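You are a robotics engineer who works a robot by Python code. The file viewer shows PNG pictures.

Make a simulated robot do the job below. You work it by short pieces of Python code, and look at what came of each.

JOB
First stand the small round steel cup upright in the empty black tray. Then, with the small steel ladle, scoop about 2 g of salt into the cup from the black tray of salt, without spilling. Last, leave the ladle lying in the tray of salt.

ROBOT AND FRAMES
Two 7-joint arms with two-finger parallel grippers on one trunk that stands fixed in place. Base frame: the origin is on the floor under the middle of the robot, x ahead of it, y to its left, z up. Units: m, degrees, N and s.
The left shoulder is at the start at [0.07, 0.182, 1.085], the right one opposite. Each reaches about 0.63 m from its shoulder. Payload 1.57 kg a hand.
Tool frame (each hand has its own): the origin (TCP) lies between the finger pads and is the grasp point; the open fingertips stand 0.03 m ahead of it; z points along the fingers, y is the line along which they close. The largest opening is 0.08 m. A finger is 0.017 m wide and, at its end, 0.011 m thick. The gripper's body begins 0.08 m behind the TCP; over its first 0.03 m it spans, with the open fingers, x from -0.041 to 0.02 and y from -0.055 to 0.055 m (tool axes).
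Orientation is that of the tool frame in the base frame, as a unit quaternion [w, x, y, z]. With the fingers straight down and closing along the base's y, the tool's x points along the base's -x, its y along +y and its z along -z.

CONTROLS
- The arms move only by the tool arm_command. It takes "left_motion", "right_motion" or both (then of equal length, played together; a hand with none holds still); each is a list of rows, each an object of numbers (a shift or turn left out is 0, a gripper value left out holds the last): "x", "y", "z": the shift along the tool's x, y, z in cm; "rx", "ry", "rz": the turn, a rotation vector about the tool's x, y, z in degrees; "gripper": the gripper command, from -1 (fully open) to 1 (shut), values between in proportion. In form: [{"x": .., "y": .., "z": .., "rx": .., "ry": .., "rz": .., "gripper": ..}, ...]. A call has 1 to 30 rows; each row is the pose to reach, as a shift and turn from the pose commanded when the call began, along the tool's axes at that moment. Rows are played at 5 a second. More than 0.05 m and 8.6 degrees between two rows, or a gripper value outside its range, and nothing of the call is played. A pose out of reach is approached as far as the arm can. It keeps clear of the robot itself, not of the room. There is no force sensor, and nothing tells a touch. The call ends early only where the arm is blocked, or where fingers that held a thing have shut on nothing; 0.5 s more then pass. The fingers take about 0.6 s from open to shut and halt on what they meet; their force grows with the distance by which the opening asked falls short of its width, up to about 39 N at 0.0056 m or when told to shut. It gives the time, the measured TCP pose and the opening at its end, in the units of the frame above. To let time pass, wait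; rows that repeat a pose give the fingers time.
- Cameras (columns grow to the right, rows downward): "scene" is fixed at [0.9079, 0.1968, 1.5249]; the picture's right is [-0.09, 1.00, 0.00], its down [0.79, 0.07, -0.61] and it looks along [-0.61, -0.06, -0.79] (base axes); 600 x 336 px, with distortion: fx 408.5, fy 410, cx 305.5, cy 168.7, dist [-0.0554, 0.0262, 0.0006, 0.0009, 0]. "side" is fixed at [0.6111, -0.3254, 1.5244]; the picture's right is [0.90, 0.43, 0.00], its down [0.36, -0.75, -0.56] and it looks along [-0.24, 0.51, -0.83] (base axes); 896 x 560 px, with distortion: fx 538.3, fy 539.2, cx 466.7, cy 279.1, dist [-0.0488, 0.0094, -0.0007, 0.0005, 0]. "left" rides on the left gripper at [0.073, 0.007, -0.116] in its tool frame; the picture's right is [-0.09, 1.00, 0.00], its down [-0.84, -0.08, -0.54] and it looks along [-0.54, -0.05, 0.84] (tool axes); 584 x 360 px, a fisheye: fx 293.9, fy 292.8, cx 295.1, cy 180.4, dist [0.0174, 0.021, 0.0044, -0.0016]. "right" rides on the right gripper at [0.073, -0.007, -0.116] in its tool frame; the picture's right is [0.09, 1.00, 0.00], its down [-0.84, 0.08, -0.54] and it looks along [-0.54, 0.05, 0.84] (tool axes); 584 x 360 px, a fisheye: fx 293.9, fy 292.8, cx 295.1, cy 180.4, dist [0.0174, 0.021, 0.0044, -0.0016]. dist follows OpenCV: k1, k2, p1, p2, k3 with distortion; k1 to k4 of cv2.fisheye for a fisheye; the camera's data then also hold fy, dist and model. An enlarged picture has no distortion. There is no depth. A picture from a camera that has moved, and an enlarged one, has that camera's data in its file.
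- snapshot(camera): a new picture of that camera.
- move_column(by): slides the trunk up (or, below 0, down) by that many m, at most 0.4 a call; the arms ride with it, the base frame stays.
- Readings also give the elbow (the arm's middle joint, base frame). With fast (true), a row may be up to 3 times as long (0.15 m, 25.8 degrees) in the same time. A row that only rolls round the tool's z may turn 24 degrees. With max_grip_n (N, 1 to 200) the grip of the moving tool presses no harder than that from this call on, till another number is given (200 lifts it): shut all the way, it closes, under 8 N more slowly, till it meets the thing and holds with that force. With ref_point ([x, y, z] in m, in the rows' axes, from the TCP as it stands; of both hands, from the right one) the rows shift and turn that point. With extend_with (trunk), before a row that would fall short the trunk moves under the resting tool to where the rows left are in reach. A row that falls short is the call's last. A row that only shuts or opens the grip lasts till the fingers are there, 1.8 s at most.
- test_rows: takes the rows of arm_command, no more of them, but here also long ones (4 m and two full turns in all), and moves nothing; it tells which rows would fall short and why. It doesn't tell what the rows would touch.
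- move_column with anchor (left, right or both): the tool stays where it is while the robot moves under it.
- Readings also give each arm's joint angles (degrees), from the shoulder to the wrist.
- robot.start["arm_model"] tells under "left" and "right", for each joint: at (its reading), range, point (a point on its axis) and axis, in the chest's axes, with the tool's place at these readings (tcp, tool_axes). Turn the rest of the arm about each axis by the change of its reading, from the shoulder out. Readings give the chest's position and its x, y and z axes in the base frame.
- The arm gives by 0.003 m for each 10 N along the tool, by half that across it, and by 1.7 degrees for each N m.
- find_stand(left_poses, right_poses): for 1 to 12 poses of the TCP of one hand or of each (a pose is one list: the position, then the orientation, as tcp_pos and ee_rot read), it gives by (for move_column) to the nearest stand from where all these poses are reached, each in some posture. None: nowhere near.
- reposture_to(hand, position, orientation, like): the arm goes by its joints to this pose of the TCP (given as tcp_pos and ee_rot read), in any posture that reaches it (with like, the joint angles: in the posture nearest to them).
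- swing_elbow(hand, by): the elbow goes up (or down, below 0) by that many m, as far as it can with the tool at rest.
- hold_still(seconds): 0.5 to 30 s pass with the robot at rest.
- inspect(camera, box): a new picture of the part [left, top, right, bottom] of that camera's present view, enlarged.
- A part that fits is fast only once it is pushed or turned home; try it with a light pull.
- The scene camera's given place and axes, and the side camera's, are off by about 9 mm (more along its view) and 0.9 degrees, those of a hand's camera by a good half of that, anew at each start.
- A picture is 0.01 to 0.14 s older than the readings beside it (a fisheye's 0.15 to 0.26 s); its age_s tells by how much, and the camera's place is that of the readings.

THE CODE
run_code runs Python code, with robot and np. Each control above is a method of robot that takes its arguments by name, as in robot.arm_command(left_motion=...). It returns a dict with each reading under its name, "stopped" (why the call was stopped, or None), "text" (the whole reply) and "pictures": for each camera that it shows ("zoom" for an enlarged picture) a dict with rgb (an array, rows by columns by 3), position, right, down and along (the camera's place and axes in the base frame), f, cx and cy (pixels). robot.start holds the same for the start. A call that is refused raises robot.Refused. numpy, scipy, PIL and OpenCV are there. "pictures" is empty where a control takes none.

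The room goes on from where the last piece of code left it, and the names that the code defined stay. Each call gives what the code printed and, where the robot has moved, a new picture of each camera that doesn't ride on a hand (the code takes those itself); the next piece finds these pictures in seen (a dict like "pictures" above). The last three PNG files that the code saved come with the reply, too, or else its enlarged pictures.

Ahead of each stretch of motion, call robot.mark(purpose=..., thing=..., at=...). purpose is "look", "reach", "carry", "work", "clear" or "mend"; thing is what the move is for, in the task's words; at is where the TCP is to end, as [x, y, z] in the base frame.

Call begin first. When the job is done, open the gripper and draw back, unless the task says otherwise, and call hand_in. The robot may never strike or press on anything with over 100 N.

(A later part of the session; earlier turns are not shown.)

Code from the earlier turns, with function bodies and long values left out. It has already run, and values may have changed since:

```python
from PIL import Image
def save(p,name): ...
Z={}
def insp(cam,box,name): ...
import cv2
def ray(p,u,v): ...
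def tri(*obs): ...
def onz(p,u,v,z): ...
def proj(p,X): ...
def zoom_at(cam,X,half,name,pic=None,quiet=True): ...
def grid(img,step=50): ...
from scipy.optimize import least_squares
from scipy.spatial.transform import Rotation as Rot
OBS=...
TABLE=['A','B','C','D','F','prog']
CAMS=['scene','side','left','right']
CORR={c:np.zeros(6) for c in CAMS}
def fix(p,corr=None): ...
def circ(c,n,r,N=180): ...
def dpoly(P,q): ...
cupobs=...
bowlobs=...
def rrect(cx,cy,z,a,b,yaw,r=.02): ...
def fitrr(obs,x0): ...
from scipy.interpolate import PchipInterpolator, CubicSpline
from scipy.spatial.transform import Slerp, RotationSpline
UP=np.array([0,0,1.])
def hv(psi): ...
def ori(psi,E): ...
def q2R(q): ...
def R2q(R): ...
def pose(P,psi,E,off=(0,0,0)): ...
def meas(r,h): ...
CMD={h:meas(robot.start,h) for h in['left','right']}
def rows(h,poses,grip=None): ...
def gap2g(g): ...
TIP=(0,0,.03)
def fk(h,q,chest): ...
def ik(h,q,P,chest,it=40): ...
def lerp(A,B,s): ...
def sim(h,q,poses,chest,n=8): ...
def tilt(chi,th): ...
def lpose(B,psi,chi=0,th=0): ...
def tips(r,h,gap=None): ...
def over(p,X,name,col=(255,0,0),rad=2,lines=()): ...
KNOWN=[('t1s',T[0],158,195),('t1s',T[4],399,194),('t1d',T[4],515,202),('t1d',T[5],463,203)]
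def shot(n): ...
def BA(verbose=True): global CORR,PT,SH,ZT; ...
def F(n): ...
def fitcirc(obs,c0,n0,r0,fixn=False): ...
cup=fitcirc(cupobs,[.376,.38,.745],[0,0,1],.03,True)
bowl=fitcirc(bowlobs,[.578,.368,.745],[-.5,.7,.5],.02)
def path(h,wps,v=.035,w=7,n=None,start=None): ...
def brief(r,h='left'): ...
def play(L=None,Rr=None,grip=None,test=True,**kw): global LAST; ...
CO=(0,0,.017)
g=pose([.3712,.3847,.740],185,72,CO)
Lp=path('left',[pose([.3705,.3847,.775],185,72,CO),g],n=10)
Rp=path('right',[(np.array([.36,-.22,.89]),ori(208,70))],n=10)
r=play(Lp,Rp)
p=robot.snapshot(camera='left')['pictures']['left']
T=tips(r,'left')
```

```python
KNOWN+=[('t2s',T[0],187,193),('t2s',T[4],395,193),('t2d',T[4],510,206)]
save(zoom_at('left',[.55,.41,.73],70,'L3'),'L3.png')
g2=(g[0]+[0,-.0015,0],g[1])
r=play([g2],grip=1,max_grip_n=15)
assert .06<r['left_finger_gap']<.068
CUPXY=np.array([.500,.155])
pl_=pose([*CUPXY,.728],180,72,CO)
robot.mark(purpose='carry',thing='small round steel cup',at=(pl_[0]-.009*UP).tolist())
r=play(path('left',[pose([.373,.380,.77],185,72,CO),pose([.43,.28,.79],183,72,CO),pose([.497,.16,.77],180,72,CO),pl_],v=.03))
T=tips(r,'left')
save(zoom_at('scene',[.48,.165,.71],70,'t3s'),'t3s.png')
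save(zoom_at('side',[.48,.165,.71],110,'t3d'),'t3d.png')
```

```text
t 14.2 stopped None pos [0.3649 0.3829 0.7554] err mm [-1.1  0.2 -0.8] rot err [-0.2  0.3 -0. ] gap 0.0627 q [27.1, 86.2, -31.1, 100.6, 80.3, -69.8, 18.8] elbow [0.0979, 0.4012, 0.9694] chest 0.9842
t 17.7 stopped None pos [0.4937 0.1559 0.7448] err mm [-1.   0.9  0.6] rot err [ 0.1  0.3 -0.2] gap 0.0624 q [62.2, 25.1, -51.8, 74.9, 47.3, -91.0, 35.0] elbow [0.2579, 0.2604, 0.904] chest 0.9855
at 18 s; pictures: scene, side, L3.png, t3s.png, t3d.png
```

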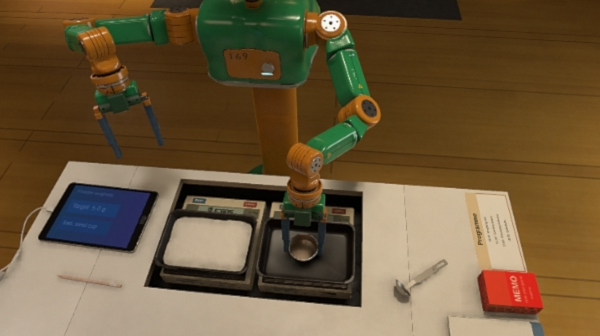

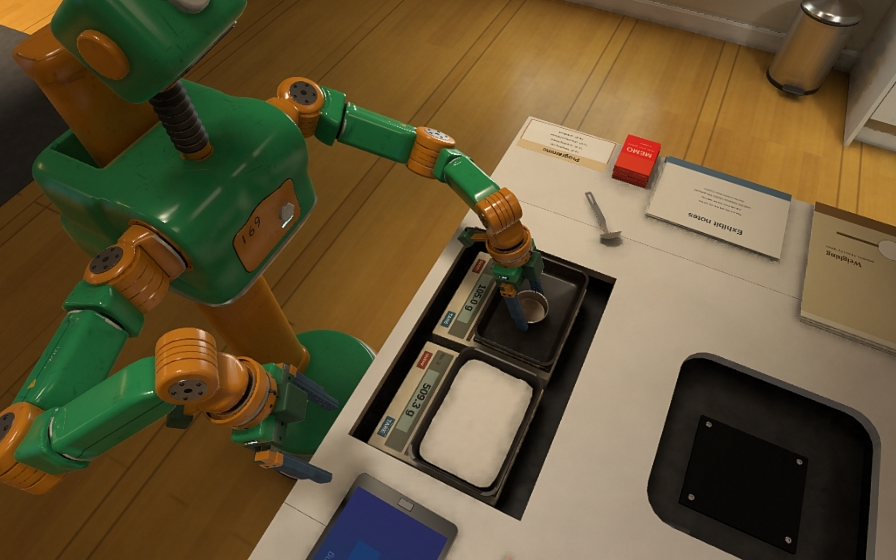

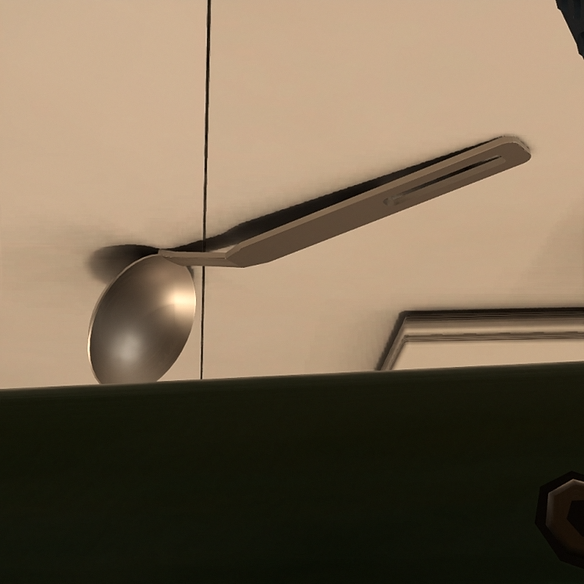

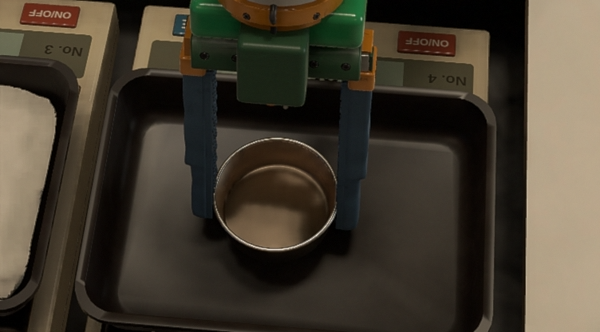

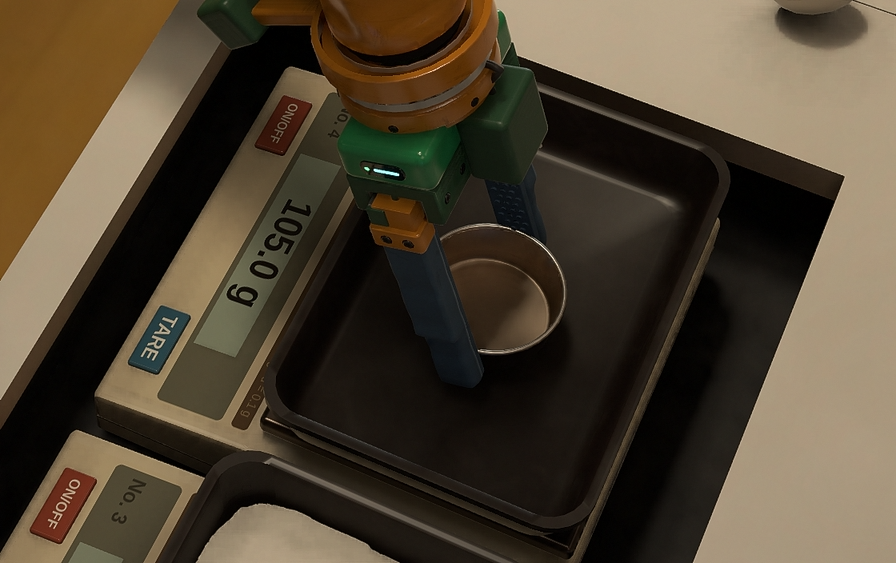

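```python
print('platter corner',tri((F('Ed'),217,402),(F('Er'),81,158)),tri((F('Ed'),527,535),(F('Es'),95,298)))
print('floor corner near left',tri((F('Ed'),415,112),(F('Es'),452,102),(F('Er'),441,230)))
def scales(name='scales',cam='side'):
    out=[]
    for c in([.392,-.055,.685],[.392,.168,.685]):
        p=zoom_at(cam,c,75 if cam=='side' else 50,'tmp')
        c=np.array(c);Q=np.array([c+[.03,.08,0],c+[.03,-.08,0],c+[-.03,-.08,0],c+[-.03,.08,0]])
        M=cv2.getPerspectiveTransform(proj(fix(p),Q).astype(np.float32),np.float32([[0,0],[400,0],[400,150],[0,150]]))
        out.append(cv2.warpPerspective(np.asarray(p['rgb']).astype(np.uint8),M,(400,150)))
    Image.fromarray(np.hstack(out)).save(name+'.png')
r=play(path('left',[pose([*CUPXY,.7185],180,72,CO)],n=4))
scales()
```

```text
platter corner (array([0.4309, 0.0751, 0.696 ]), [0.1, 0.1]) (array([0.5715, 0.0756, 0.6941]), [0.5, 0.5])
floor corner near left (array([0.4486, 0.2506, 0.6997]), [1.6, 0.8, 1.7])
t 18.6 stopped None pos [0.4959 0.1541 0.735 ] err mm [ 1.2 -0.9  0.3] rot err [ 0.1  0.2 -0.2] gap 0.0624 q [61.2, 24.8, -52.1, 74.2, 46.7, -89.5, 34.9] elbow [0.2566, 0.2575, 0.8982] chest 0.9855
at 19 s; pictures: scene, side, scales.png
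```

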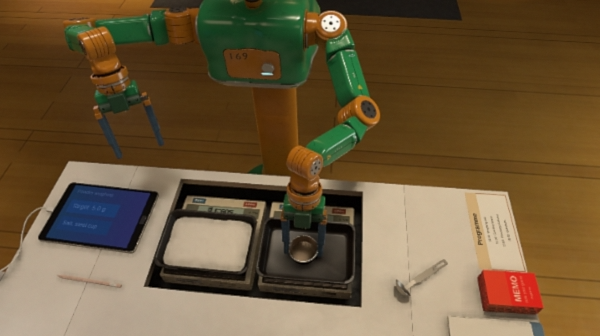

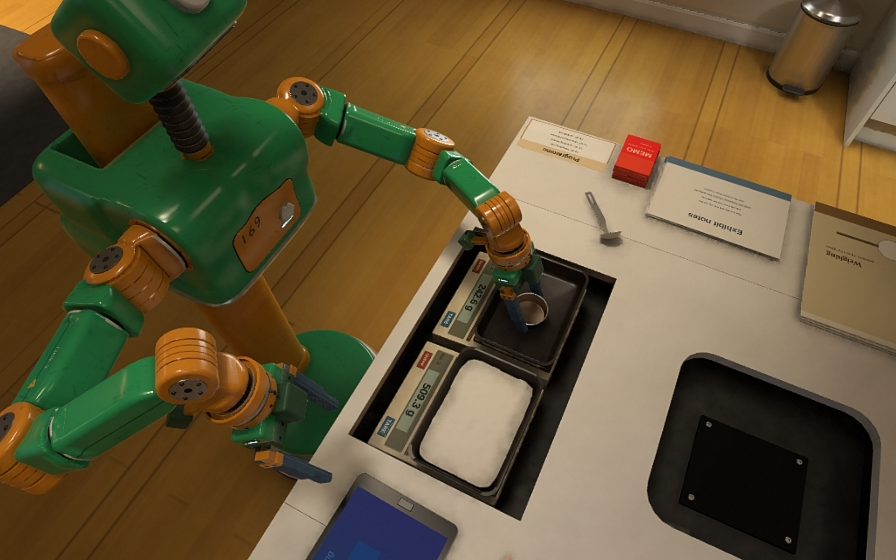

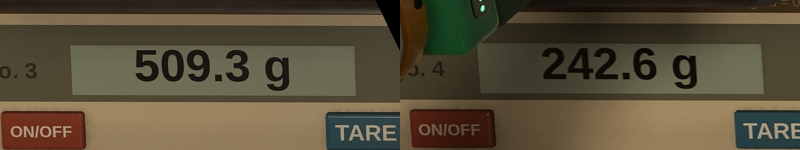

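```python
OBS['slotA']+=[('L3',505,158)];OBS['neckN']+=[('L3',226,259)];OBS['neckF']+=[('L3',240,267)]
BA()
NT=(PT['neckN']+PT['neckF'])/2;d=PT['slotA']-NT;phi0=np.degrees(np.arctan2(d[1],d[0]));PIV=NT-.022*hv(phi0);PIV[2]=ZT;print(phi0,PIV)
def kpose(phi,rho,z,psi,E,gap):return pose(PIV+rho*hv(phi)+.007*hv(phi-90)+z*UP,psi,E,(.0085,gap/2,.03))
robot.mark(purpose='clear',thing='small round steel cup',at=[.492,.158,.775])
play([CMD['left']],grip=-1,max_grip_n=200)
k0=kpose(phi0-6,.074,.005,175,50,.07)
robot.mark(purpose='reach',thing='small steel ladle',at=k0[0].tolist())
Lp=path('left',[pose([.498,.157,.76],180,72,CO),pose([.51,.28,.785],178,60,TIP),kpose(phi0-6,.076,.04,175,50,.07),k0],v=.035)
gr=np.interp(np.arange(len(Lp)),[5,7],[-1,gap2g(.07)])
r=play(Lp,grip=gr)
scales()
T=tips(r,'left')
over(zoom_at('scene',T.mean(0),45,'t4s'),T,'t4s',rad=1)
over(zoom_at('side',T.mean(0),70,'t4d'),T,'t4d',rad=1)
```

```text
cost 24.058898204481103 zt 0.7194742620023586 +- 0.001342353290659352
[array([-0.1,  0.8,  0.2]), array([-0.3,  0.1, -0.4]), array([-0.3, -0.8, -0.8]), array([ 1.1, -0.3,  0.8]), array([-0.3,  0.2, -0.2]), array([ 0. , -0.8, -0. ]), array([-0.1,  0.6,  0.3])]
scene [ 7.6237 -0.7616 -7.7275] [ 0.4    -0.1437  0.4414]
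side [0.9812 1.7236 0.7026] [ 0.1119 -0.1266  0.1226]
left [-1.7048 -0.5635  2.3469] [-0.0316 -0.314  -0.0934]
right [ 1.1543 -2.2104  0.6212] [ 0.1077  0.6352 -0.1155]
A [ 0.3345 -0.167   0.7194]
B [ 0.6167 -0.1671  0.7195]
C [0.6181 0.2853 0.7195]
D [0.3345 0.2863 0.7195]
F [0.3062 0.3858 0.7195]
prog [0.5161 0.5355 0.7194]
slotA [0.5071 0.4614 0.7212]
slotB [0.5269 0.4343 0.7234]
neckN [0.5541 0.3916 0.7274]
neckF [0.5608 0.3959 0.7274]
memo [0.5332 0.5277 0.7544]
126.66806483198343 [0.5706 0.3761 0.7195]
t 19.4 stopped None pos [0.495  0.1546 0.7351] err mm [ 0.3 -0.4  0.4] rot err [ 0.1  0.2 -0.2] gap 0.0799 q [61.1, 24.8, -52.1, 74.1, 46.7, -89.4, 34.9] elbow [0.2564, 0.2593, 0.8984] chest 0.9855
t 22.8 stopped None pos [0.5223 0.4108 0.7532] err mm [-0.8  1.2  0.3] rot err [-0.   0.1 -0. ] gap 0.0701 q [53.2, 51.2, -31.1, 47.3, 71.1, -57.4, -26.3] elbow [0.2, 0.3459, 0.9154] chest 0.9856
at 23 s; pictures: scene, side, scales.png, t4s.png, t4d.png
```

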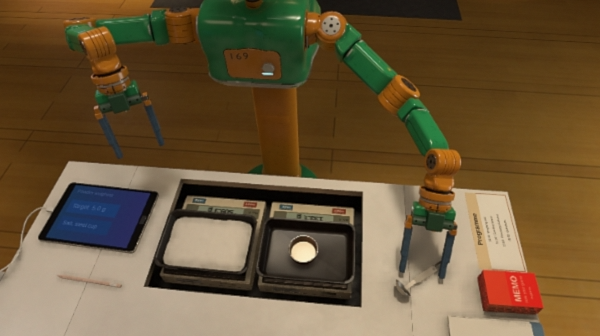

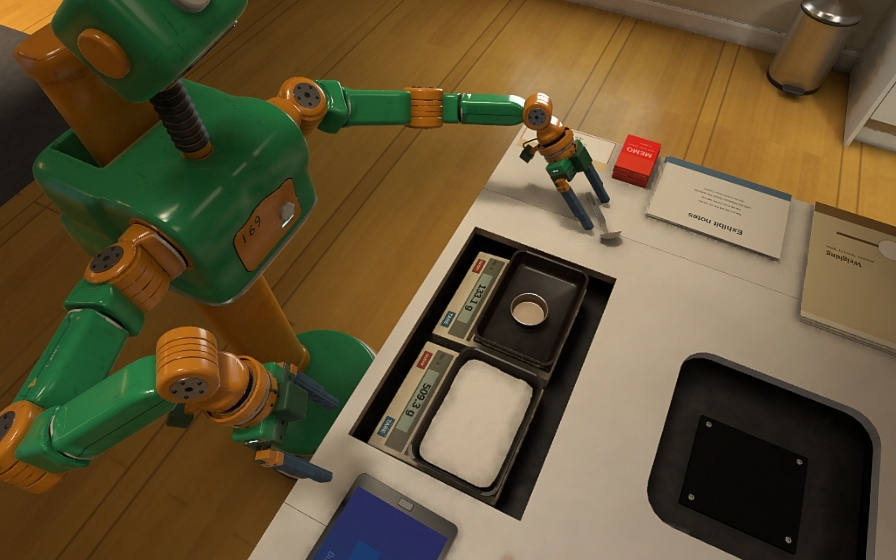

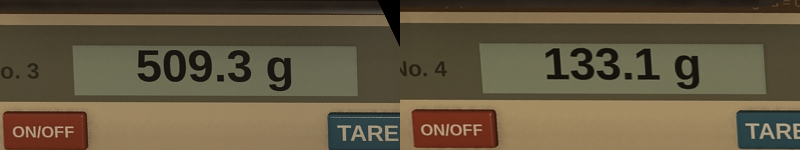

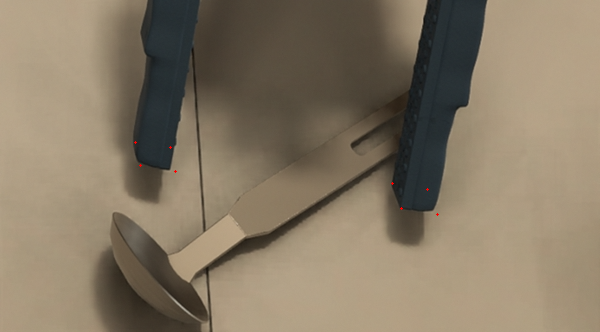

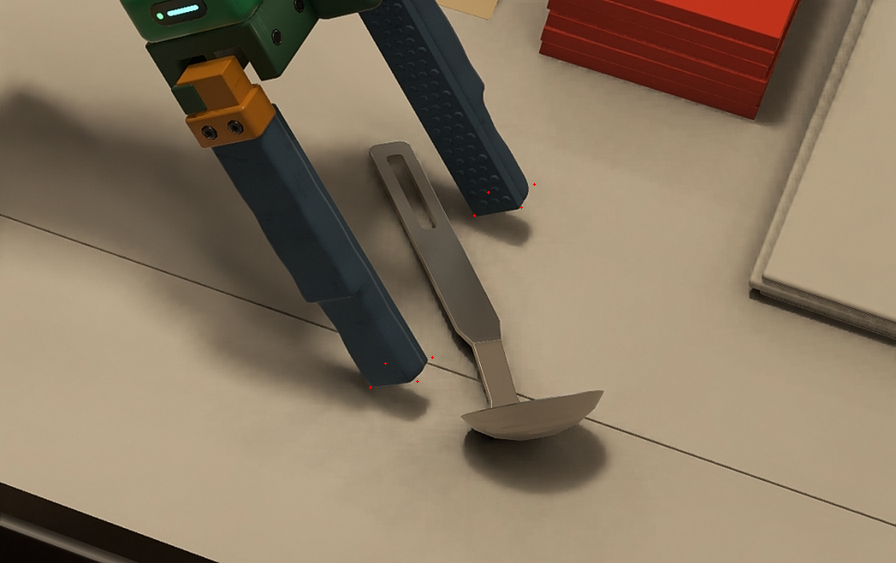

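```python
print('corner',tri((F('t4s'),392,186),(F('t4d'),476,216)),T[5],tri((F('t4s'),399,209),(F('t4d'),520,208)),T[4])
N=13;Lp=[kpose(phi0-6,.074,.002,175,50,.07),kpose(phi0-5,.074,.0009,175,50,.07)];gaps=[.07,.07]
for s in np.linspace(0,1,N+1)[1:]:
    s=.5*s+.5*(3*s*s-2*s**3);gp=.07+(.026-.07)*s
    Lp.append(kpose(phi0-5+(180-phi0+5)*s,.074+(.056-.074)*s**2,.0009,175+5*s,50+12*s,gp));gaps.append(gp)
robot.mark(purpose='reach',thing='small steel ladle',at=Lp[-1][0].tolist())
r=play(Lp,grip=gap2g(gaps))
T=tips(r,'left')
over(zoom_at('scene',T.mean(0),45,'t5s'),T,'t5s',rad=1)
over(zoom_at('side',T.mean(0),70,'t5d'),T,'t5d',rad=1)
over(zoom_at('left',T.mean(0),130,'t5l'),T,'t5l',rad=1)
```

```text
corner (array([0.5387, 0.4447, 0.7242]), [0.0, 0.0]) [0.538  0.4446 0.7247] (array([0.5511, 0.4429, 0.7354]), [0.2, 0.2]) [0.551  0.4435 0.7356]
t 26.4 stopped None pos [0.508  0.3698 0.7501] err mm [-0.  -0.3 -0.8] rot err [ 0.1 -0.  -0.1] gap 0.0252 q [56.6, 49.2, -37.5, 58.6, 59.7, -71.1, -3.5] elbow [0.2111, 0.338, 0.9172] chest 0.9856
at 26 s; pictures: scene, side, t5s.png, t5d.png, t5l.png
```

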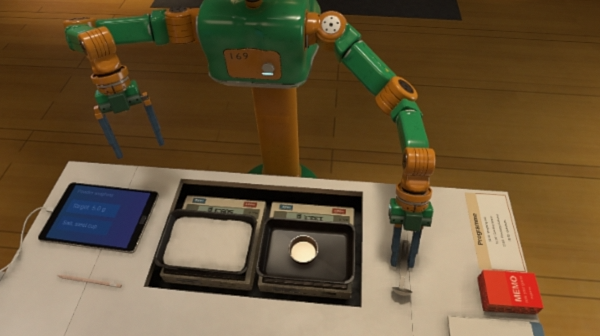

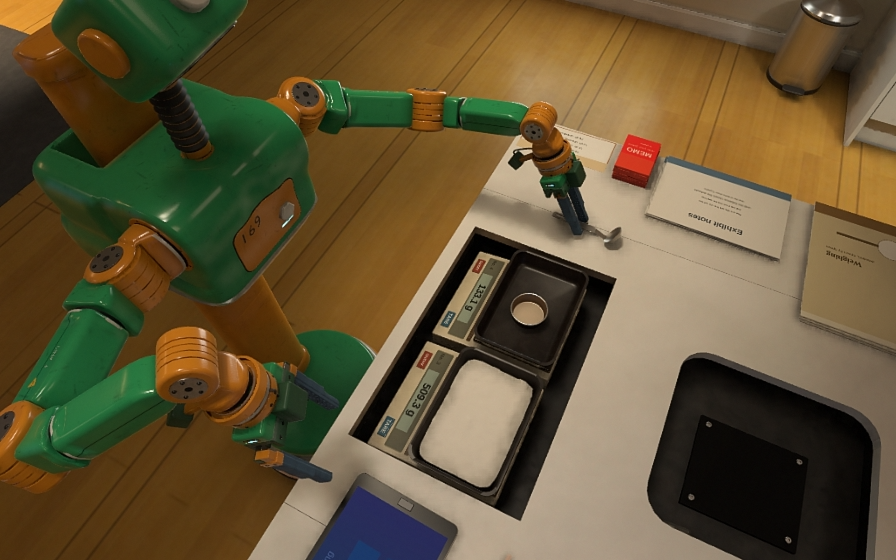

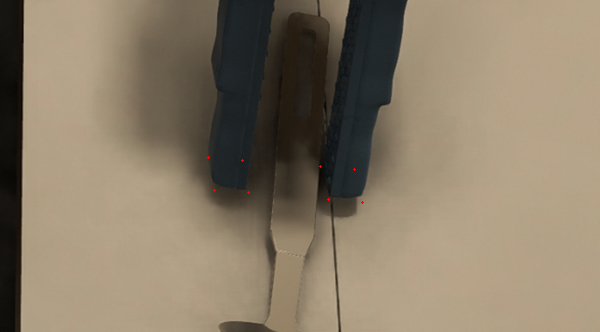

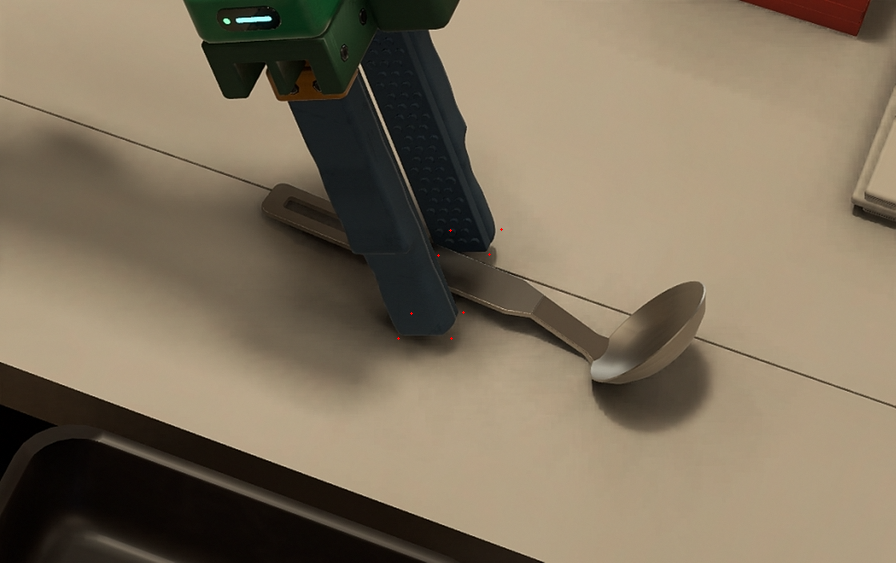

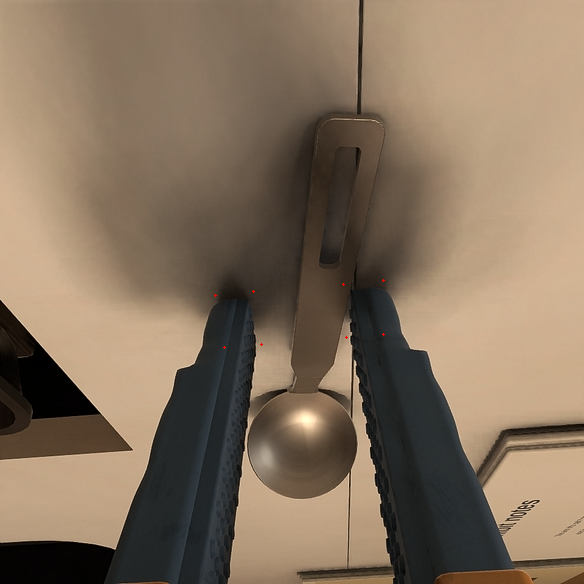

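```python
nt=tri((F('t5s'),291,254),(F('t5d'),536,304));print(nt)
sa=tri((F('t5s'),308,30),(F('t5d'),288,201));print(sa)
print(onz(F('t5l'),349,146,.7215),onz(F('t5l'),307,381,.7275))
print('finger',tri((F('t5s'),329,196),(F('t5d'),486,250)),T[4],onz(F('t5s'),245,190,T[0][2]+.001),T[0])
print(CMD['left'][0]+CMD['left'][1].apply(TIP))
save(zoom_at('side',[.578,.375,.735],30,'b5d'),'b5d.png')
save(zoom_at('scene',[.578,.375,.735],30,'b5s'),'b5s.png')
```

```text
(array([0.5487, 0.37  , 0.7269]), [0.4, 0.4])
(array([0.4661, 0.3811, 0.722 ]), [0.1, 0.1])
[0.4683 0.3836 0.7215] [0.5544 0.3695 0.7275]
finger (array([0.5284, 0.383 , 0.728 ]), [0.3, 0.3]) [0.5296 0.3824 0.7276] [0.5293 0.356  0.7286] [0.5296 0.3572 0.7276]
[0.5221 0.3701 0.7244]
at 26 s; pictures: b5d.png, b5s.png
```

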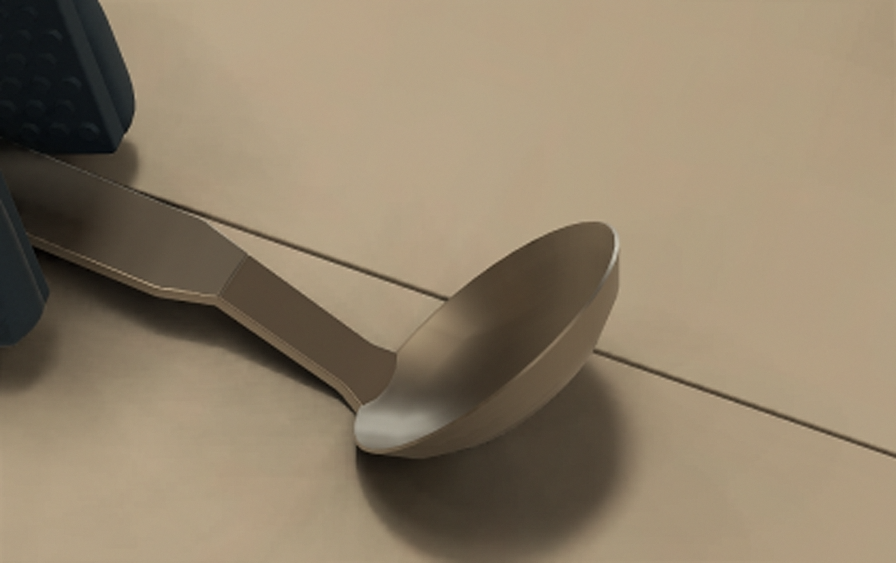

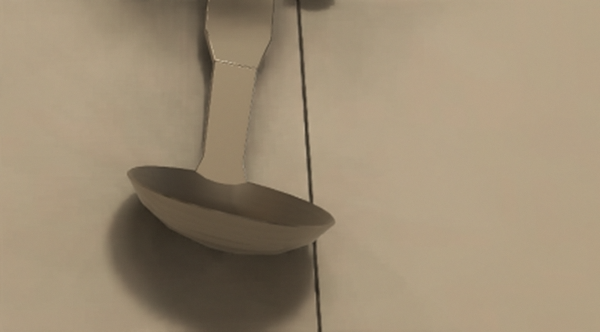

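```python
gp=pose([.5288,.3727,.7243],172.5,62,TIP)
robot.mark(purpose='reach',thing='small steel ladle',at=gp[0].tolist())
Lp=[lerp(CMD['left'],gp,s) for s in(.35,.75,1)]
play(Lp,grip=gap2g([.026,.026,.022]))
r=play([gp],grip=1,max_grip_n=25)
assert .009<r['left_finger_gap']<.016
robot.mark(purpose='carry',thing='small steel ladle',at=[.49,-.02,.82])
r=play(path('left',[pose([.52,.365,.765],171,62,TIP)],n=5))
T=tips(r,'left')
save(zoom_at('scene',T.mean(0)+[.02,0,0],50,'t6s'),'t6s.png')
save(zoom_at('side',T.mean(0),60,'t6d'),'t6d.png')
save(zoom_at('left',T.mean(0),130,'t6l'),'t6l.png')
```

```text
t 27.4 stopped None pos [0.516  0.3742 0.7499] err mm [ 1.2 -0.3 -0.9] rot err [-0.2  0.4 -0.1] gap 0.022 q [62.1, 45.6, -37.2, 45.3, 63.4, -71.0, -20.2] elbow [0.2213, 0.3275, 0.9243] chest 0.9856
t 29.0 stopped None pos [0.5152 0.3747 0.7512] err mm [0.4 0.2 0.4] rot err [-0.2 -0.2 -0.2] gap 0.013 q [62.0, 45.7, -37.0, 45.1, 63.6, -70.7, -20.8] elbow [0.2217, 0.3273, 0.9261] chest 0.9858
t 30.3 stopped None pos [0.5047 0.3679 0.7911] err mm [-1.4  0.7 -0.4] rot err [0.2 0.2 0.3] gap 0.013 q [63.6, 49.9, -36.3, 56.1, 63.8, -78.9, -15.0] elbow [0.2134, 0.3452, 0.9317] chest 0.9857
at 30 s; pictures: scene, side, t6s.png, t6d.png, t6l.png
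```

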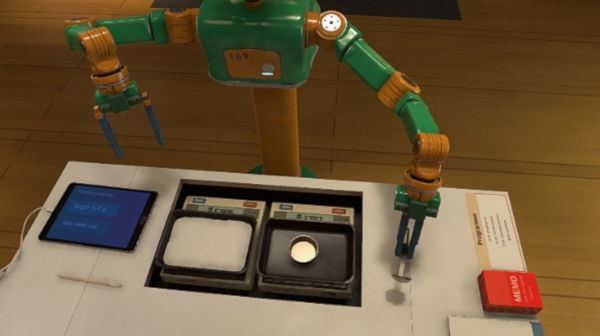

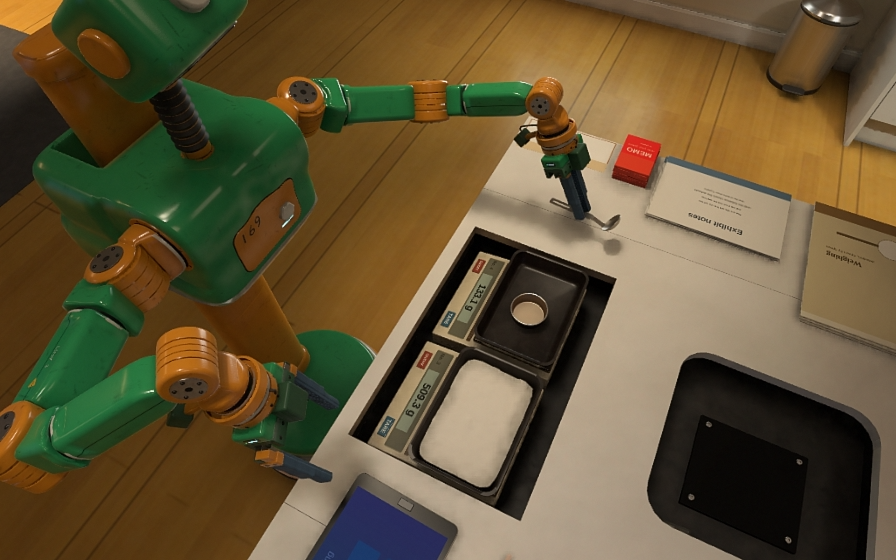

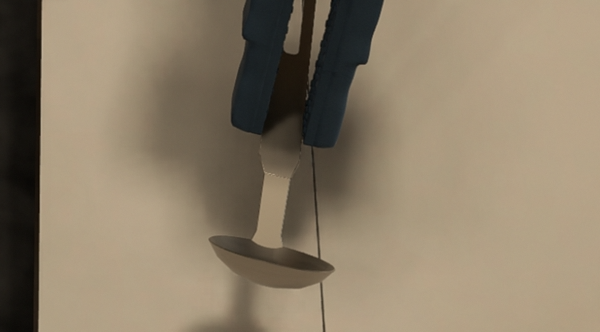

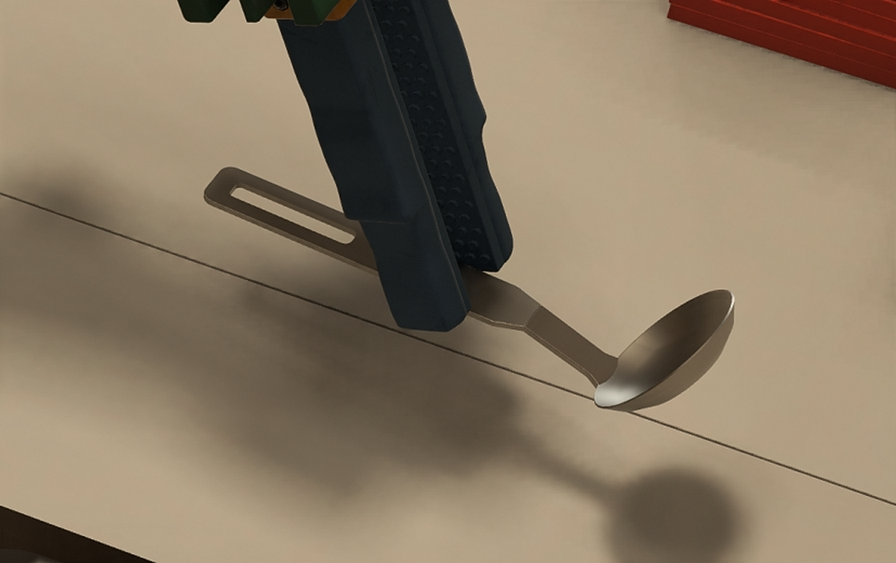

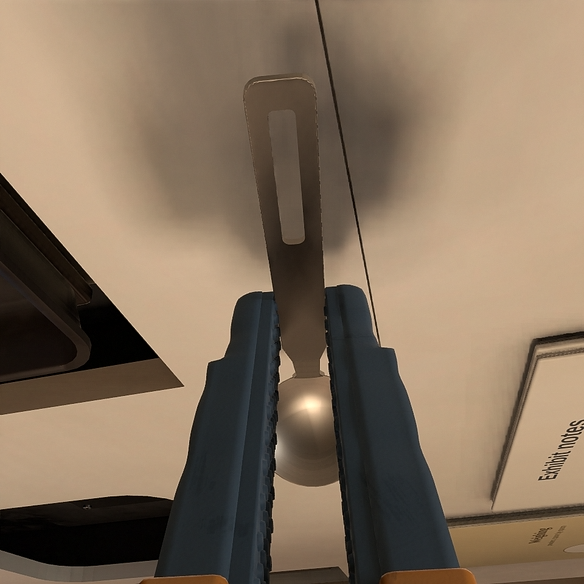

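```python
b=fitcirc({'t6s':[(208,238),(334,269),(235,237),(305,253),(265,262),(295,268),(235,253)],'t6d':[(595,398),(735,298),(720,290),(670,308),(635,339),(612,408),(660,386),(700,348)]},[.572,.357,.776],[-.8,.12,.57],.021)
p,R=CMD['left'];print('bowl in tool',R.inv().apply(b[:3]-p),R.inv().apply(b[4:7]),'tau',np.degrees(np.arccos(b[6])))
nt=tri((F('t6s'),277,175),(F('t6d'),531,317));print(nt,R.inv().apply(nt[0]-p))
sb=tri((F('t6s'),291,54),(F('t6d'),354,238));print(sb,R.inv().apply(sb[0]-p));d=nt[0]-sb[0];print('handle slope',np.degrees(np.arcsin(d[2]/np.linalg.norm(d))))
d=NT-PT['slotB'];print('lying slope',np.degrees(np.arcsin(d[2]/np.linalg.norm(d))))
print('finger',tri((F('t6s'),303,145),(F('t6d'),497,271)),p+R.apply([-.0085,.0065,.03]))
def cap(c,n,dep,a=.021):
    Rs=(a*a+dep*dep)/(2*dep);return [circ(c+n*(Rs-dep)-n*Rs*np.cos(t),n,Rs*np.sin(t),60) for t in np.linspace(.15,np.arcsin(a/Rs),4)]
over(Z['t6d'],[],'o1',lines=cap(b[:3],b[4:7],.009));over(Z['Ld'],[],'o2',lines=cap(bowl[:3]+[0,-.0006,-.0005],bowl[4:7],.009))
save(zoom_at('side',[.5,.155,.72],45,'c6d'),'c6d.png');zoom_at('scene',[.5,.155,.72],35,'c6s')
over(Z['c6d'],[],'o3',lines=[circ(np.array([.5,.155,.7195]),UP,.0326)])
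```

```text
[ 0.573   0.3566  0.7774  0.0208 -0.82    0.1134  0.561 ] [0.2 0.1 0.2 0.6 0.2 0.1 0.1 0.2 0.6 0.8 1.4 0.2 0.2 0.5 1.1 0. ]
bowl in tool [-0.0532 -0.      0.0442] [ 0.4674 -0.0163 -0.8839] tau 55.871915967404355
(array([0.5396, 0.3623, 0.7666]), [0.1, 0.1]) [-0.0182  0.0004  0.0379]
(array([0.4908, 0.3705, 0.7639]), [0.1, 0.1]) [0.0268 0.0009 0.017 ]
handle slope 3.1253894052164504
lying slope 4.524300807563073
finger (array([0.5276, 0.3719, 0.7676]), [0.3, 0.3]) [0.5284 0.3702 0.769 ]
at 30 s; pictures: o2.png, c6d.png, o3.png
```

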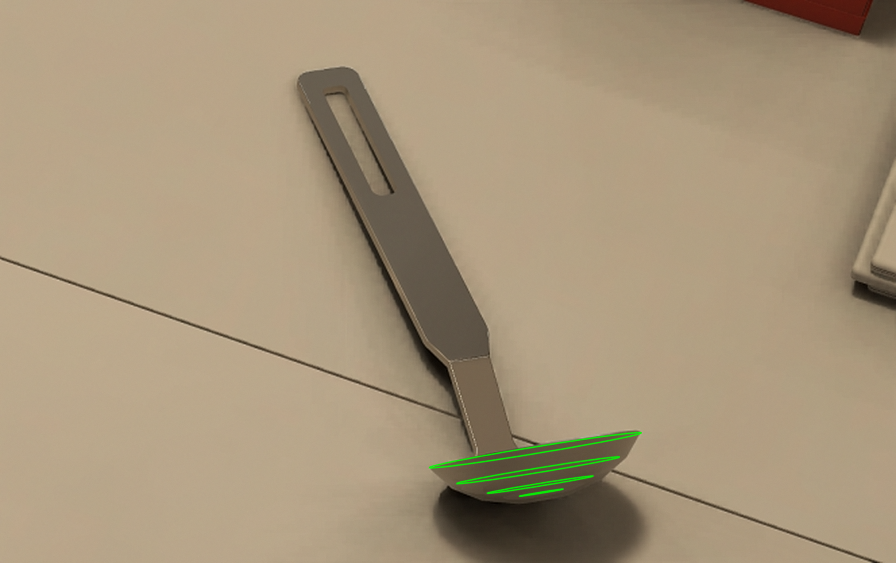

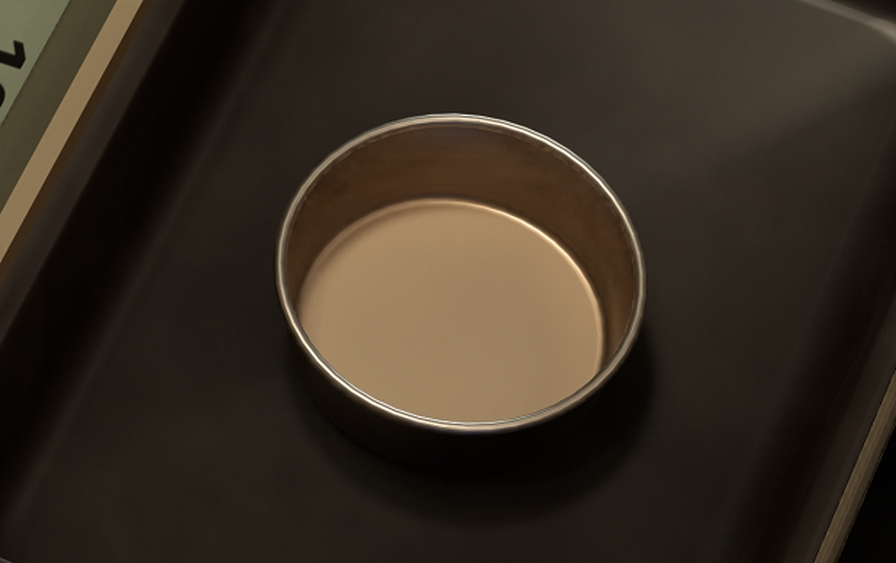

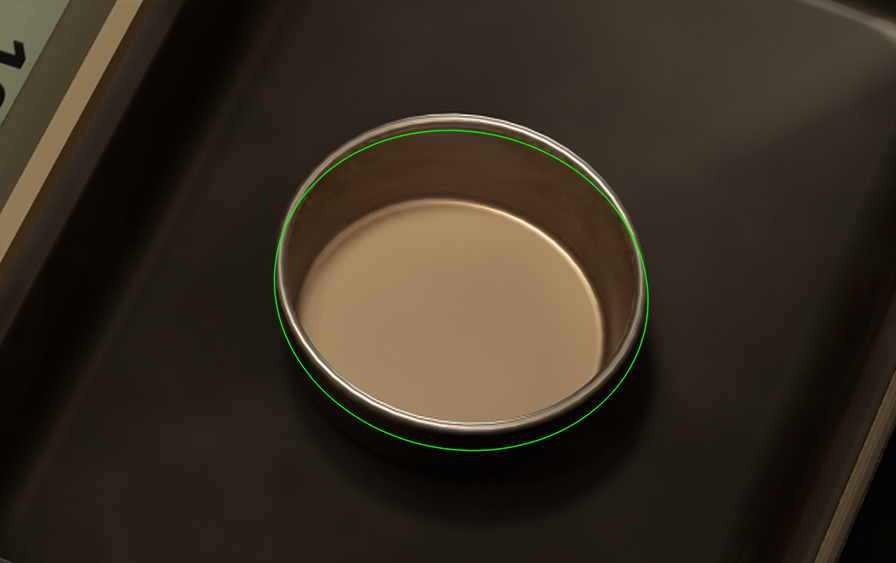

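```python
BOFF=np.array([-.0532,-.001,.0435]);EL=118;NTOOL=np.array([.469,0,-.883]);RS=.0263;SOFF=BOFF+.0158*NTOOL
CUP=np.array([.499,.158,.720])
def lpose(B,psi,chi=0,th=0,off=None):
    R=tilt(chi,th)*ori(psi,EL);return (np.array(B,float)-R.apply(BOFF if off is None else off),R)
def spose(xy,zlow,psi,th):return lpose([xy[0],xy[1],zlow+RS],psi,psi+180,th,SOFF)
PS=-15;S0=np.array([.505,-.036])
carry=[pose([.50,.22,.80],125,80,BOFF),pose([.485,.10,.785],65,108,BOFF),pose([.50,0,.765],15,140,BOFF),spose(S0,.728,PS,42)]
rest=[spose(S0,.708,PS,42),spose(S0-.02*hv(PS),.708,PS,30),spose(S0-.028*hv(PS),.73,PS,5),lpose([.495,.15,.76],25),lpose([.499,.15,.755],25,105,45),lpose([.499,.157,.76],25,105,88)]
sim('left',LAST['left_joint angles'],carry+rest,np.array([.003,.002,.9857]))
print(robot.test_rows(left_motion=rows('left',carry+rest))['text'])
Lp=path('left',carry,v=.04,w=8);print(len(Lp))
```

```text
Traceback (most recent call last):
  File "code28", line 8, in <module>
    rest=[spose(S0,.708,PS,42),spose(S0-.02*hv(PS),.708,PS,30),spose(S0-.028*hv(PS),.73,PS,5),lpose([.495,.15,.76],25),lpose([.499,.15,.755],25,105,45),lpose([.499,.157,.76],25,105,88)]
                                     ~~^~~~~~~~~~~
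ValueError: operands could not be broadcast together with shapes (2,) (3,)
at 30 s; pictures: none, as the robot has not moved
```

```python
S0=np.array([.505,-.036,0])
rest=[spose(S0,.708,PS,42),spose(S0-.02*hv(PS),.708,PS,30),spose(S0-.028*hv(PS),.73,PS,5),lpose([.495,.15,.76],25),lpose([.499,.15,.755],25,105,45),lpose([.499,.157,.76],25,105,88)]
sim('left',LAST['left_joint angles'],carry+rest,np.array([.003,.002,.9857]))
print(robot.test_rows(left_motion=rows('left',carry+rest))['text'])
Lp=path('left',carry,v=.04,w=8);print(len(Lp))
for ps,ch in[(45,125),(55,135),(-25,-105),(-40,-120),(-55,-135)]:
    rr=rest[:3]+[lpose([.495,.15,.76],ps),lpose([.499,.15,.755],ps,ch,45),lpose([.499,.157,.76],ps,ch,70),lpose([.499,.157,.76],ps,ch,88)]
    print(ps,ch,robot.test_rows(left_motion=rows('left',carry+rr))['text'])
    sim('left',[89,-4,-85,60,60,-75,-130],rr[2:],np.array([.003,.002,.9857]))
```

```text
[0.4664 0.2697 0.8336] [  81.   37.  -47.   52.   67. -107.  -46.] 0.0 elbow [0.25 0.3  0.97] wrist [0.445 0.3   1.04 ] 0.397
[0.5016 0.1333 0.8428] [  95.   -7.  -69.   17.   54. -100.  -95.] 0.1 elbow [0.28 0.14 1.01] wrist [0.474 0.074 1.043] 0.422
[ 0.5011 -0.0007  0.8337] [ 85.  -2. -89.  77.  35. -94. -88.] 0.0 elbow [0.29 0.15 0.97] wrist [ 0.346 -0.042  0.969] 0.356
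[ 0.493  -0.0338  0.8074] [  79.   13. -106.  100.    2.  -72.  -80.] 0.0 elbow [0.28 0.21 0.94] wrist [0.302 0.017 0.879] 0.304
[ 0.493  -0.0338  0.7874] [  76.   12. -107.   97.   -1.  -70.  -78.] 0.0 elbow [0.28 0.21 0.93] wrist [0.302 0.017 0.859] 0.312
[ 0.4847 -0.0316  0.7888] [  82.   13. -103.   99.   19.  -69.  -87.] 0.0 elbow [0.29 0.21 0.95] wrist [0.313 0.015 0.9  ] 0.307
[ 0.4992 -0.0355  0.806 ] [  92.    3.  -94.   70.   65.  -68. -122.] 0.0 elbow [0.29 0.17 0.99] wrist [ 0.389 -0.006  0.982] 0.37
[0.5195 0.1603 0.8234] [  96.   24.  -94.   72.   68.  -82. -106.] 0.0 elbow [0.28 0.25 1.01] wrist [0.43  0.119 1.009] 0.366
[0.5122 0.2026 0.7973] [  74.   59.  -79.   86.   93.  -41. -123.] 0.1 elbow [0.2  0.36 0.95] wrist [0.387 0.292 0.941] 0.339
[0.508  0.2251 0.7586] [  39.   43.  -42.   41.  156.  -59. -193.] 0.0 elbow [0.19 0.32 0.86] wrist [0.366 0.378 0.782] 0.409
left hand would fall short: row 4, 5, 6, 7, 8, 10 (row 4: joint 2 at its end (1 is at the shoulder); short by 0.034 m and 258.0 degrees; another posture of the arm reaches the last pose; with extend_with the robot looks for a place from which the rows are in reach)
29
45 125 left hand would fall short: row 4, 5, 6, 7, 8 (row 4: joint 2 at its end (1 is at the shoulder); short by 0.034 m and 258.0 degrees; another posture of the arm reaches the last pose; with extend_with the robot looks for a place from which the rows are in reach)
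[ 0.4992 -0.0355  0.806 ] [  86.    3.  -85.   70.   58.  -73. -125.] 0.0 elbow [0.29 0.17 0.97] wrist [ 0.389 -0.006  0.982] 0.37
[0.5145 0.1681 0.8234] [ 90.  16. -83.  61.  58. -95. -93.] 0.0 elbow [0.29 0.22 0.99] wrist [0.445 0.098 1.009] 0.385
[0.4934 0.2039 0.7973] [ 65.  62. -70. 107.  53. -50. -72.] 0.0 elbow [0.18 0.37 0.94] wrist [0.346 0.246 0.94 ] 0.286
[0.4857 0.2219 0.7783] [ 37.  71. -59. 103.  33.  -8. -52.] 0.0 elbow [0.13 0.38 0.92] wrist [0.31  0.304 0.858] 0.297
[0.4842 0.2241 0.7586] [ 14.  58. -40.  87.  27.  17. -53.] 0.0 elbow [0.12 0.36 0.87] wrist [0.299 0.32  0.782] 0.335
55 135 left hand would fall short: row 4, 5, 6, 7, 8 (row 4: joint 2 at its end (1 is at the shoulder); short by 0.034 m and 258.0 degrees; another posture of the arm reaches the last pose; with extend_with the robot looks for a place from which the rows are in reach)
[ 0.4992 -0.0355  0.806 ] [  86.    3.  -85.   70.   58.  -73. -125.] 0.0 elbow [0.29 0.17 0.97] wrist [ 0.389 -0.006  0.982] 0.37
[0.511  0.1712 0.8234] [ 90.  12. -83.  53.  58. -98. -87.] 0.1 elbow [0.29 0.21 0.99] wrist [0.454 0.09  1.009] 0.396
[0.4841 0.2021 0.7973] [ 66.  60. -72. 114.  41. -60. -52.] 0.0 elbow [0.19 0.36 0.94] wrist [0.331 0.218 0.94 ] 0.267
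[0.4746 0.2186 0.7783] [ 35.  71. -61. 114.  -5. -27. -12.] 0.1 elbow [0.13 0.38 0.92] wrist [0.287 0.269 0.858] 0.266
[0.4727 0.2205 0.7586] [ -4.  43. -15. 100. -61.  -0.  19.] 0.0 elbow [0.08 0.33 0.82] wrist [0.273 0.282 0.782] 0.305
-25 -105 left hand would fall short: row 4, 5, 6, 7, 8, 10, 11 (row 4: joint 2 at its end (1 is at the shoulder); short by 0.034 m and 258.0 degrees; the last pose is in reach with the trunk moved by -0.15 m; with extend_with the robot looks for a place from which the rows are in reach)
[ 0.4992 -0.0355  0.806 ] [  86.    3.  -85.   70.   58.  -73. -125.] 0.0 elbow [0.29 0.17 0.97] wrist [ 0.389 -0.006  0.982] 0.37
[0.5186 0.1379 0.8234] [  87.   35.  -79.   75.   78.  -72. -165.] 0.0 elbow [0.26 0.29 0.98] wrist [0.429 0.179 1.009] 0.36
[0.5115 0.0962 0.7959] [  89.    5. -102.   72.   48.  -91. -145.] 0.0 elbow [0.29 0.18 0.98] wrist [0.387 0.006 0.939] 0.366
[0.5082 0.0909 0.7764] [  80.  -14. -118.   50.   38.  -97. -148.] 0.0 elbow [0.27 0.11 0.94] wrist [ 0.371 -0.047  0.856] 0.4
[0.5076 0.0889 0.7566] [  58.  -23. -110.   16.    5.  -92. -160.] 84.1 elbow [0.23 0.08 0.87] wrist [ 0.383 -0.     0.77 ] 0.422
-40 -120 left hand would fall short: row 4, 5, 6, 7, 8 (row 4: joint 2 at its end (1 is at the shoulder); short by 0.034 m and 258.0 degrees; another posture of the arm reaches the last pose; with extend_with the robot looks for a place from which the rows are in reach)
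[ 0.4992 -0.0355  0.806 ] [  86.    3.  -85.   70.   58.  -73. -125.] 0.0 elbow [0.29 0.17 0.97] wrist [ 0.389 -0.006  0.982] 0.37
[0.5147 0.1322 0.8234] [  86.   35.  -76.   70.   86.  -72. -186.] 0.0 elbow [0.26 0.29 0.98] wrist [0.439 0.195 1.009] 0.37
[0.4971 0.0948 0.7959] [  89.   17. -100.   94.   42.  -88. -150.] 0.0 elbow [0.28 0.23 0.98] wrist [0.353 0.04  0.939] 0.321
[0.4908 0.0908 0.7764] [  83.    2. -116.   85.   27. -101. -144.] 0.0 elbow [0.29 0.17 0.95] wrist [ 0.322 -0.006  0.856] 0.341
[0.4897 0.089  0.7566] [  72.  -10. -129.   65.   19. -104. -145.] 0.0 elbow [0.27 0.13 0.91] wrist [ 0.313 -0.022  0.78 ] 0.379
-55 -135 left hand would fall short: row 4, 5, 6, 7, 8 (row 4: joint 2 at its end (1 is at the shoulder); short by 0.034 m and 258.0 degrees; another posture of the arm reaches the last pose; with extend_with the robot looks for a place from which the rows are in reach)
[ 0.4992 -0.0355  0.806 ] [  86.    3.  -85.   70.   58.  -73. -125.] 0.0 elbow [0.29 0.17 0.97] wrist [ 0.389 -0.006  0.982] 0.37
[0.5094 0.1277 0.8234] [  86.   32.  -74.   61.   93.  -75. -208.] 0.0 elbow [0.27 0.28 0.98] wrist [0.453 0.208 1.009] 0.384
[0.4829 0.0971 0.7959] [  85.   30.  -96.  108.   36.  -81. -161.] 0.0 elbow [0.27 0.27 0.97] wrist [0.33  0.082 0.939] 0.283
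[0.4739 0.0952 0.7764] [  79.   18. -113.  107.    9.  -98. -152.] 0.0 elbow [0.28 0.23 0.94] wrist [0.286 0.045 0.856] 0.287
[0.4724 0.0937 0.7566] [  71.    8. -125.   91.   -4. -106. -149.] 0.0 elbow [0.27 0.19 0.9 ] wrist [0.273 0.032 0.78 ] 0.326
at 30 s; pictures: scene, side
```

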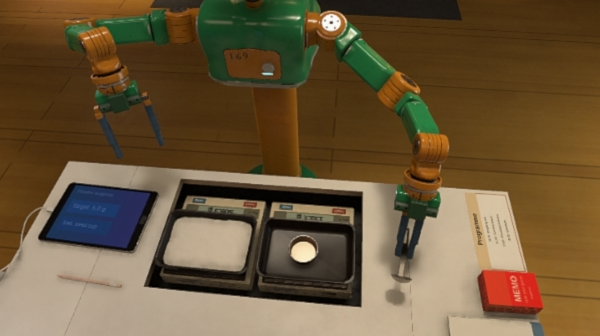

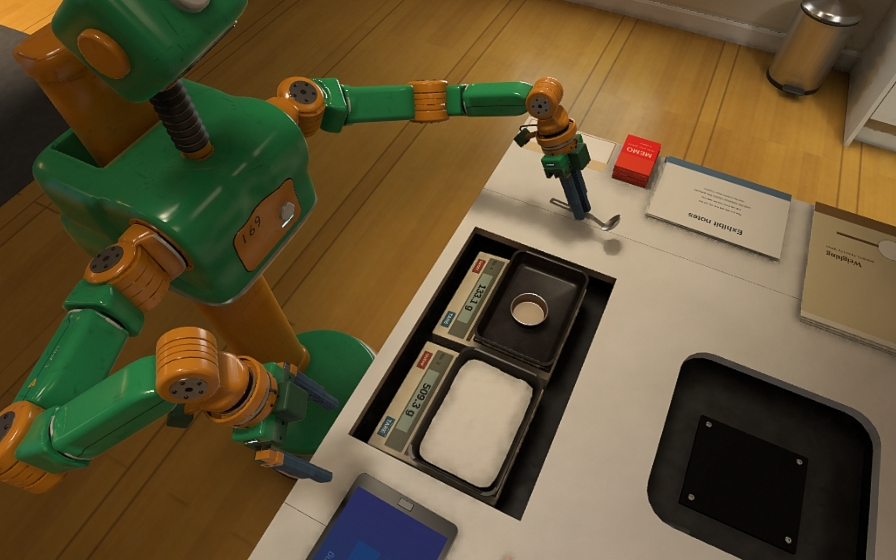

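```python
def rows(h,poses,grip=None):
    p0,R0=CMD[h];out=[];wp=np.zeros(3)
    for i,(p,R) in enumerate(poses):
        d=R0.inv().apply(p-p0)*100;w=(R0.inv()*R).as_rotvec(degrees=True);m=np.linalg.norm(w)
        if m>1:
            w2=w*(m-360)/m
            if np.linalg.norm(w2-wp)<np.linalg.norm(w-wp):w=w2
        wp=w
        r=dict(zip(['x','y','z','rx','ry','rz'],map(float,np.r_[d,w])))
        if grip is not None:r['gripper']=float(grip[i] if np.ndim(grip) else grip)
        out.append(r)
    return out
PS=-8
A=CMD['left'];Bp=spose(S0,.728,PS,42)
carry=[]
for s in np.linspace(0,1,9)[1:]:
    R=ori(171+(PS+180-171)*s,62+(20-62)*s)*Rot.from_euler('z',180*s,degrees=True)
    carry.append((A[0]+(Bp[0]-A[0])*s+UP*.04*np.sin(np.pi*s),R))
print((carry[-1][1]*Bp[1].inv()).magnitude())
rest=[spose(S0,.708,PS,42),spose(S0-.02*hv(PS),.708,PS,30),spose(S0-.028*hv(PS),.73,PS,5)]
sim('left',LAST['left_joint angles'],carry+rest,np.array([.003,.002,.9857]))
print(robot.test_rows(left_motion=rows('left',carry+rest))['text'])
for ps,ch in[(25,105),(35,115),(45,125),(-40,-120),(-45,-125)]:
    rr=rest+[lpose([.495,.15,.76],max(ps,-15)),lpose([.499,.15,.755],ps,ch,45),lpose([.499,.157,.76],ps,ch,70),lpose([.499,.157,.76],ps,ch,88)]
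    print(ps,ch,robot.test_rows(left_motion=rows('left',carry+rr))['text'])
Lp=path('left',carry,v=.04,w=8);print(len(Lp))
```

```text
2.158946824720544e-16
[0.5044 0.3169 0.8088] [ 57.  54. -37.  78.  64. -76. -20.] 0.0 elbow [0.2  0.35 0.93] wrist [0.391 0.335 0.984] 0.355
[0.5028 0.2666 0.8238] [ 56.  55. -40.  94.  60. -74. -28.] 0.1 elbow [0.19 0.35 0.92] wrist [0.373 0.286 0.988] 0.321
[0.5011 0.2163 0.8344] [ 57.  53. -46. 105.  52. -73. -36.] 0.1 elbow [0.2  0.35 0.92] wrist [0.357 0.238 0.986] 0.293
[0.4995 0.1659 0.8395] [ 59.  48. -53. 112.  41. -74. -45.] 0.0 elbow [0.21 0.33 0.92] wrist [0.343 0.189 0.977] 0.273
[0.4978 0.1156 0.8384] [ 62.  41. -63. 115.  29. -75. -55.] 0.0 elbow [0.23 0.31 0.91] wrist [0.329 0.14  0.961] 0.264
[0.4962 0.0653 0.8317] [ 65.  32. -74. 114.  16. -77. -65.] 0.0 elbow [0.25 0.28 0.91] wrist [0.317 0.091 0.938] 0.268
[0.4945 0.015  0.8207] [ 68.  21. -86. 107.   6. -79. -76.] 0.0 elbow [0.27 0.24 0.91] wrist [0.306 0.042 0.91 ] 0.285
[ 0.4929 -0.0353  0.8074] [ 71.   8. -97.  96.  -1. -80. -86.] 0.0 elbow [0.28 0.19 0.91] wrist [ 0.297 -0.008  0.879] 0.315
[ 0.4929 -0.0353  0.7874] [ 68.   7. -99.  93.  -4. -78. -84.] 0.0 elbow [0.27 0.19 0.9 ] wrist [ 0.297 -0.008  0.859] 0.323
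[ 0.4843 -0.0341  0.7888] [ 72.   8. -92.  95.  14. -80. -93.] 0.0 elbow [0.28 0.19 0.92] wrist [ 0.308 -0.009  0.9  ] 0.317
[ 0.4992 -0.0362  0.806 ] [  82.   -1.  -79.   67.   51.  -80. -120.] 0.0 elbow [0.29 0.16 0.96] wrist [ 0.386 -0.02   0.982] 0.375
every row is in reach
25 105 left hand would fall short: row 15 (row 15: joint 7 at its end (1 is at the shoulder); short by 0.005 m and 5.0 degrees; another posture of the arm reaches the last pose; with extend_with the robot looks for a place from which the rows are in reach)
35 115 every row is in reach
45 125 every row is in reach
-40 -120 every row is in reach
-45 -125 every row is in reach
26
at 30 s; pictures: scene, side
```

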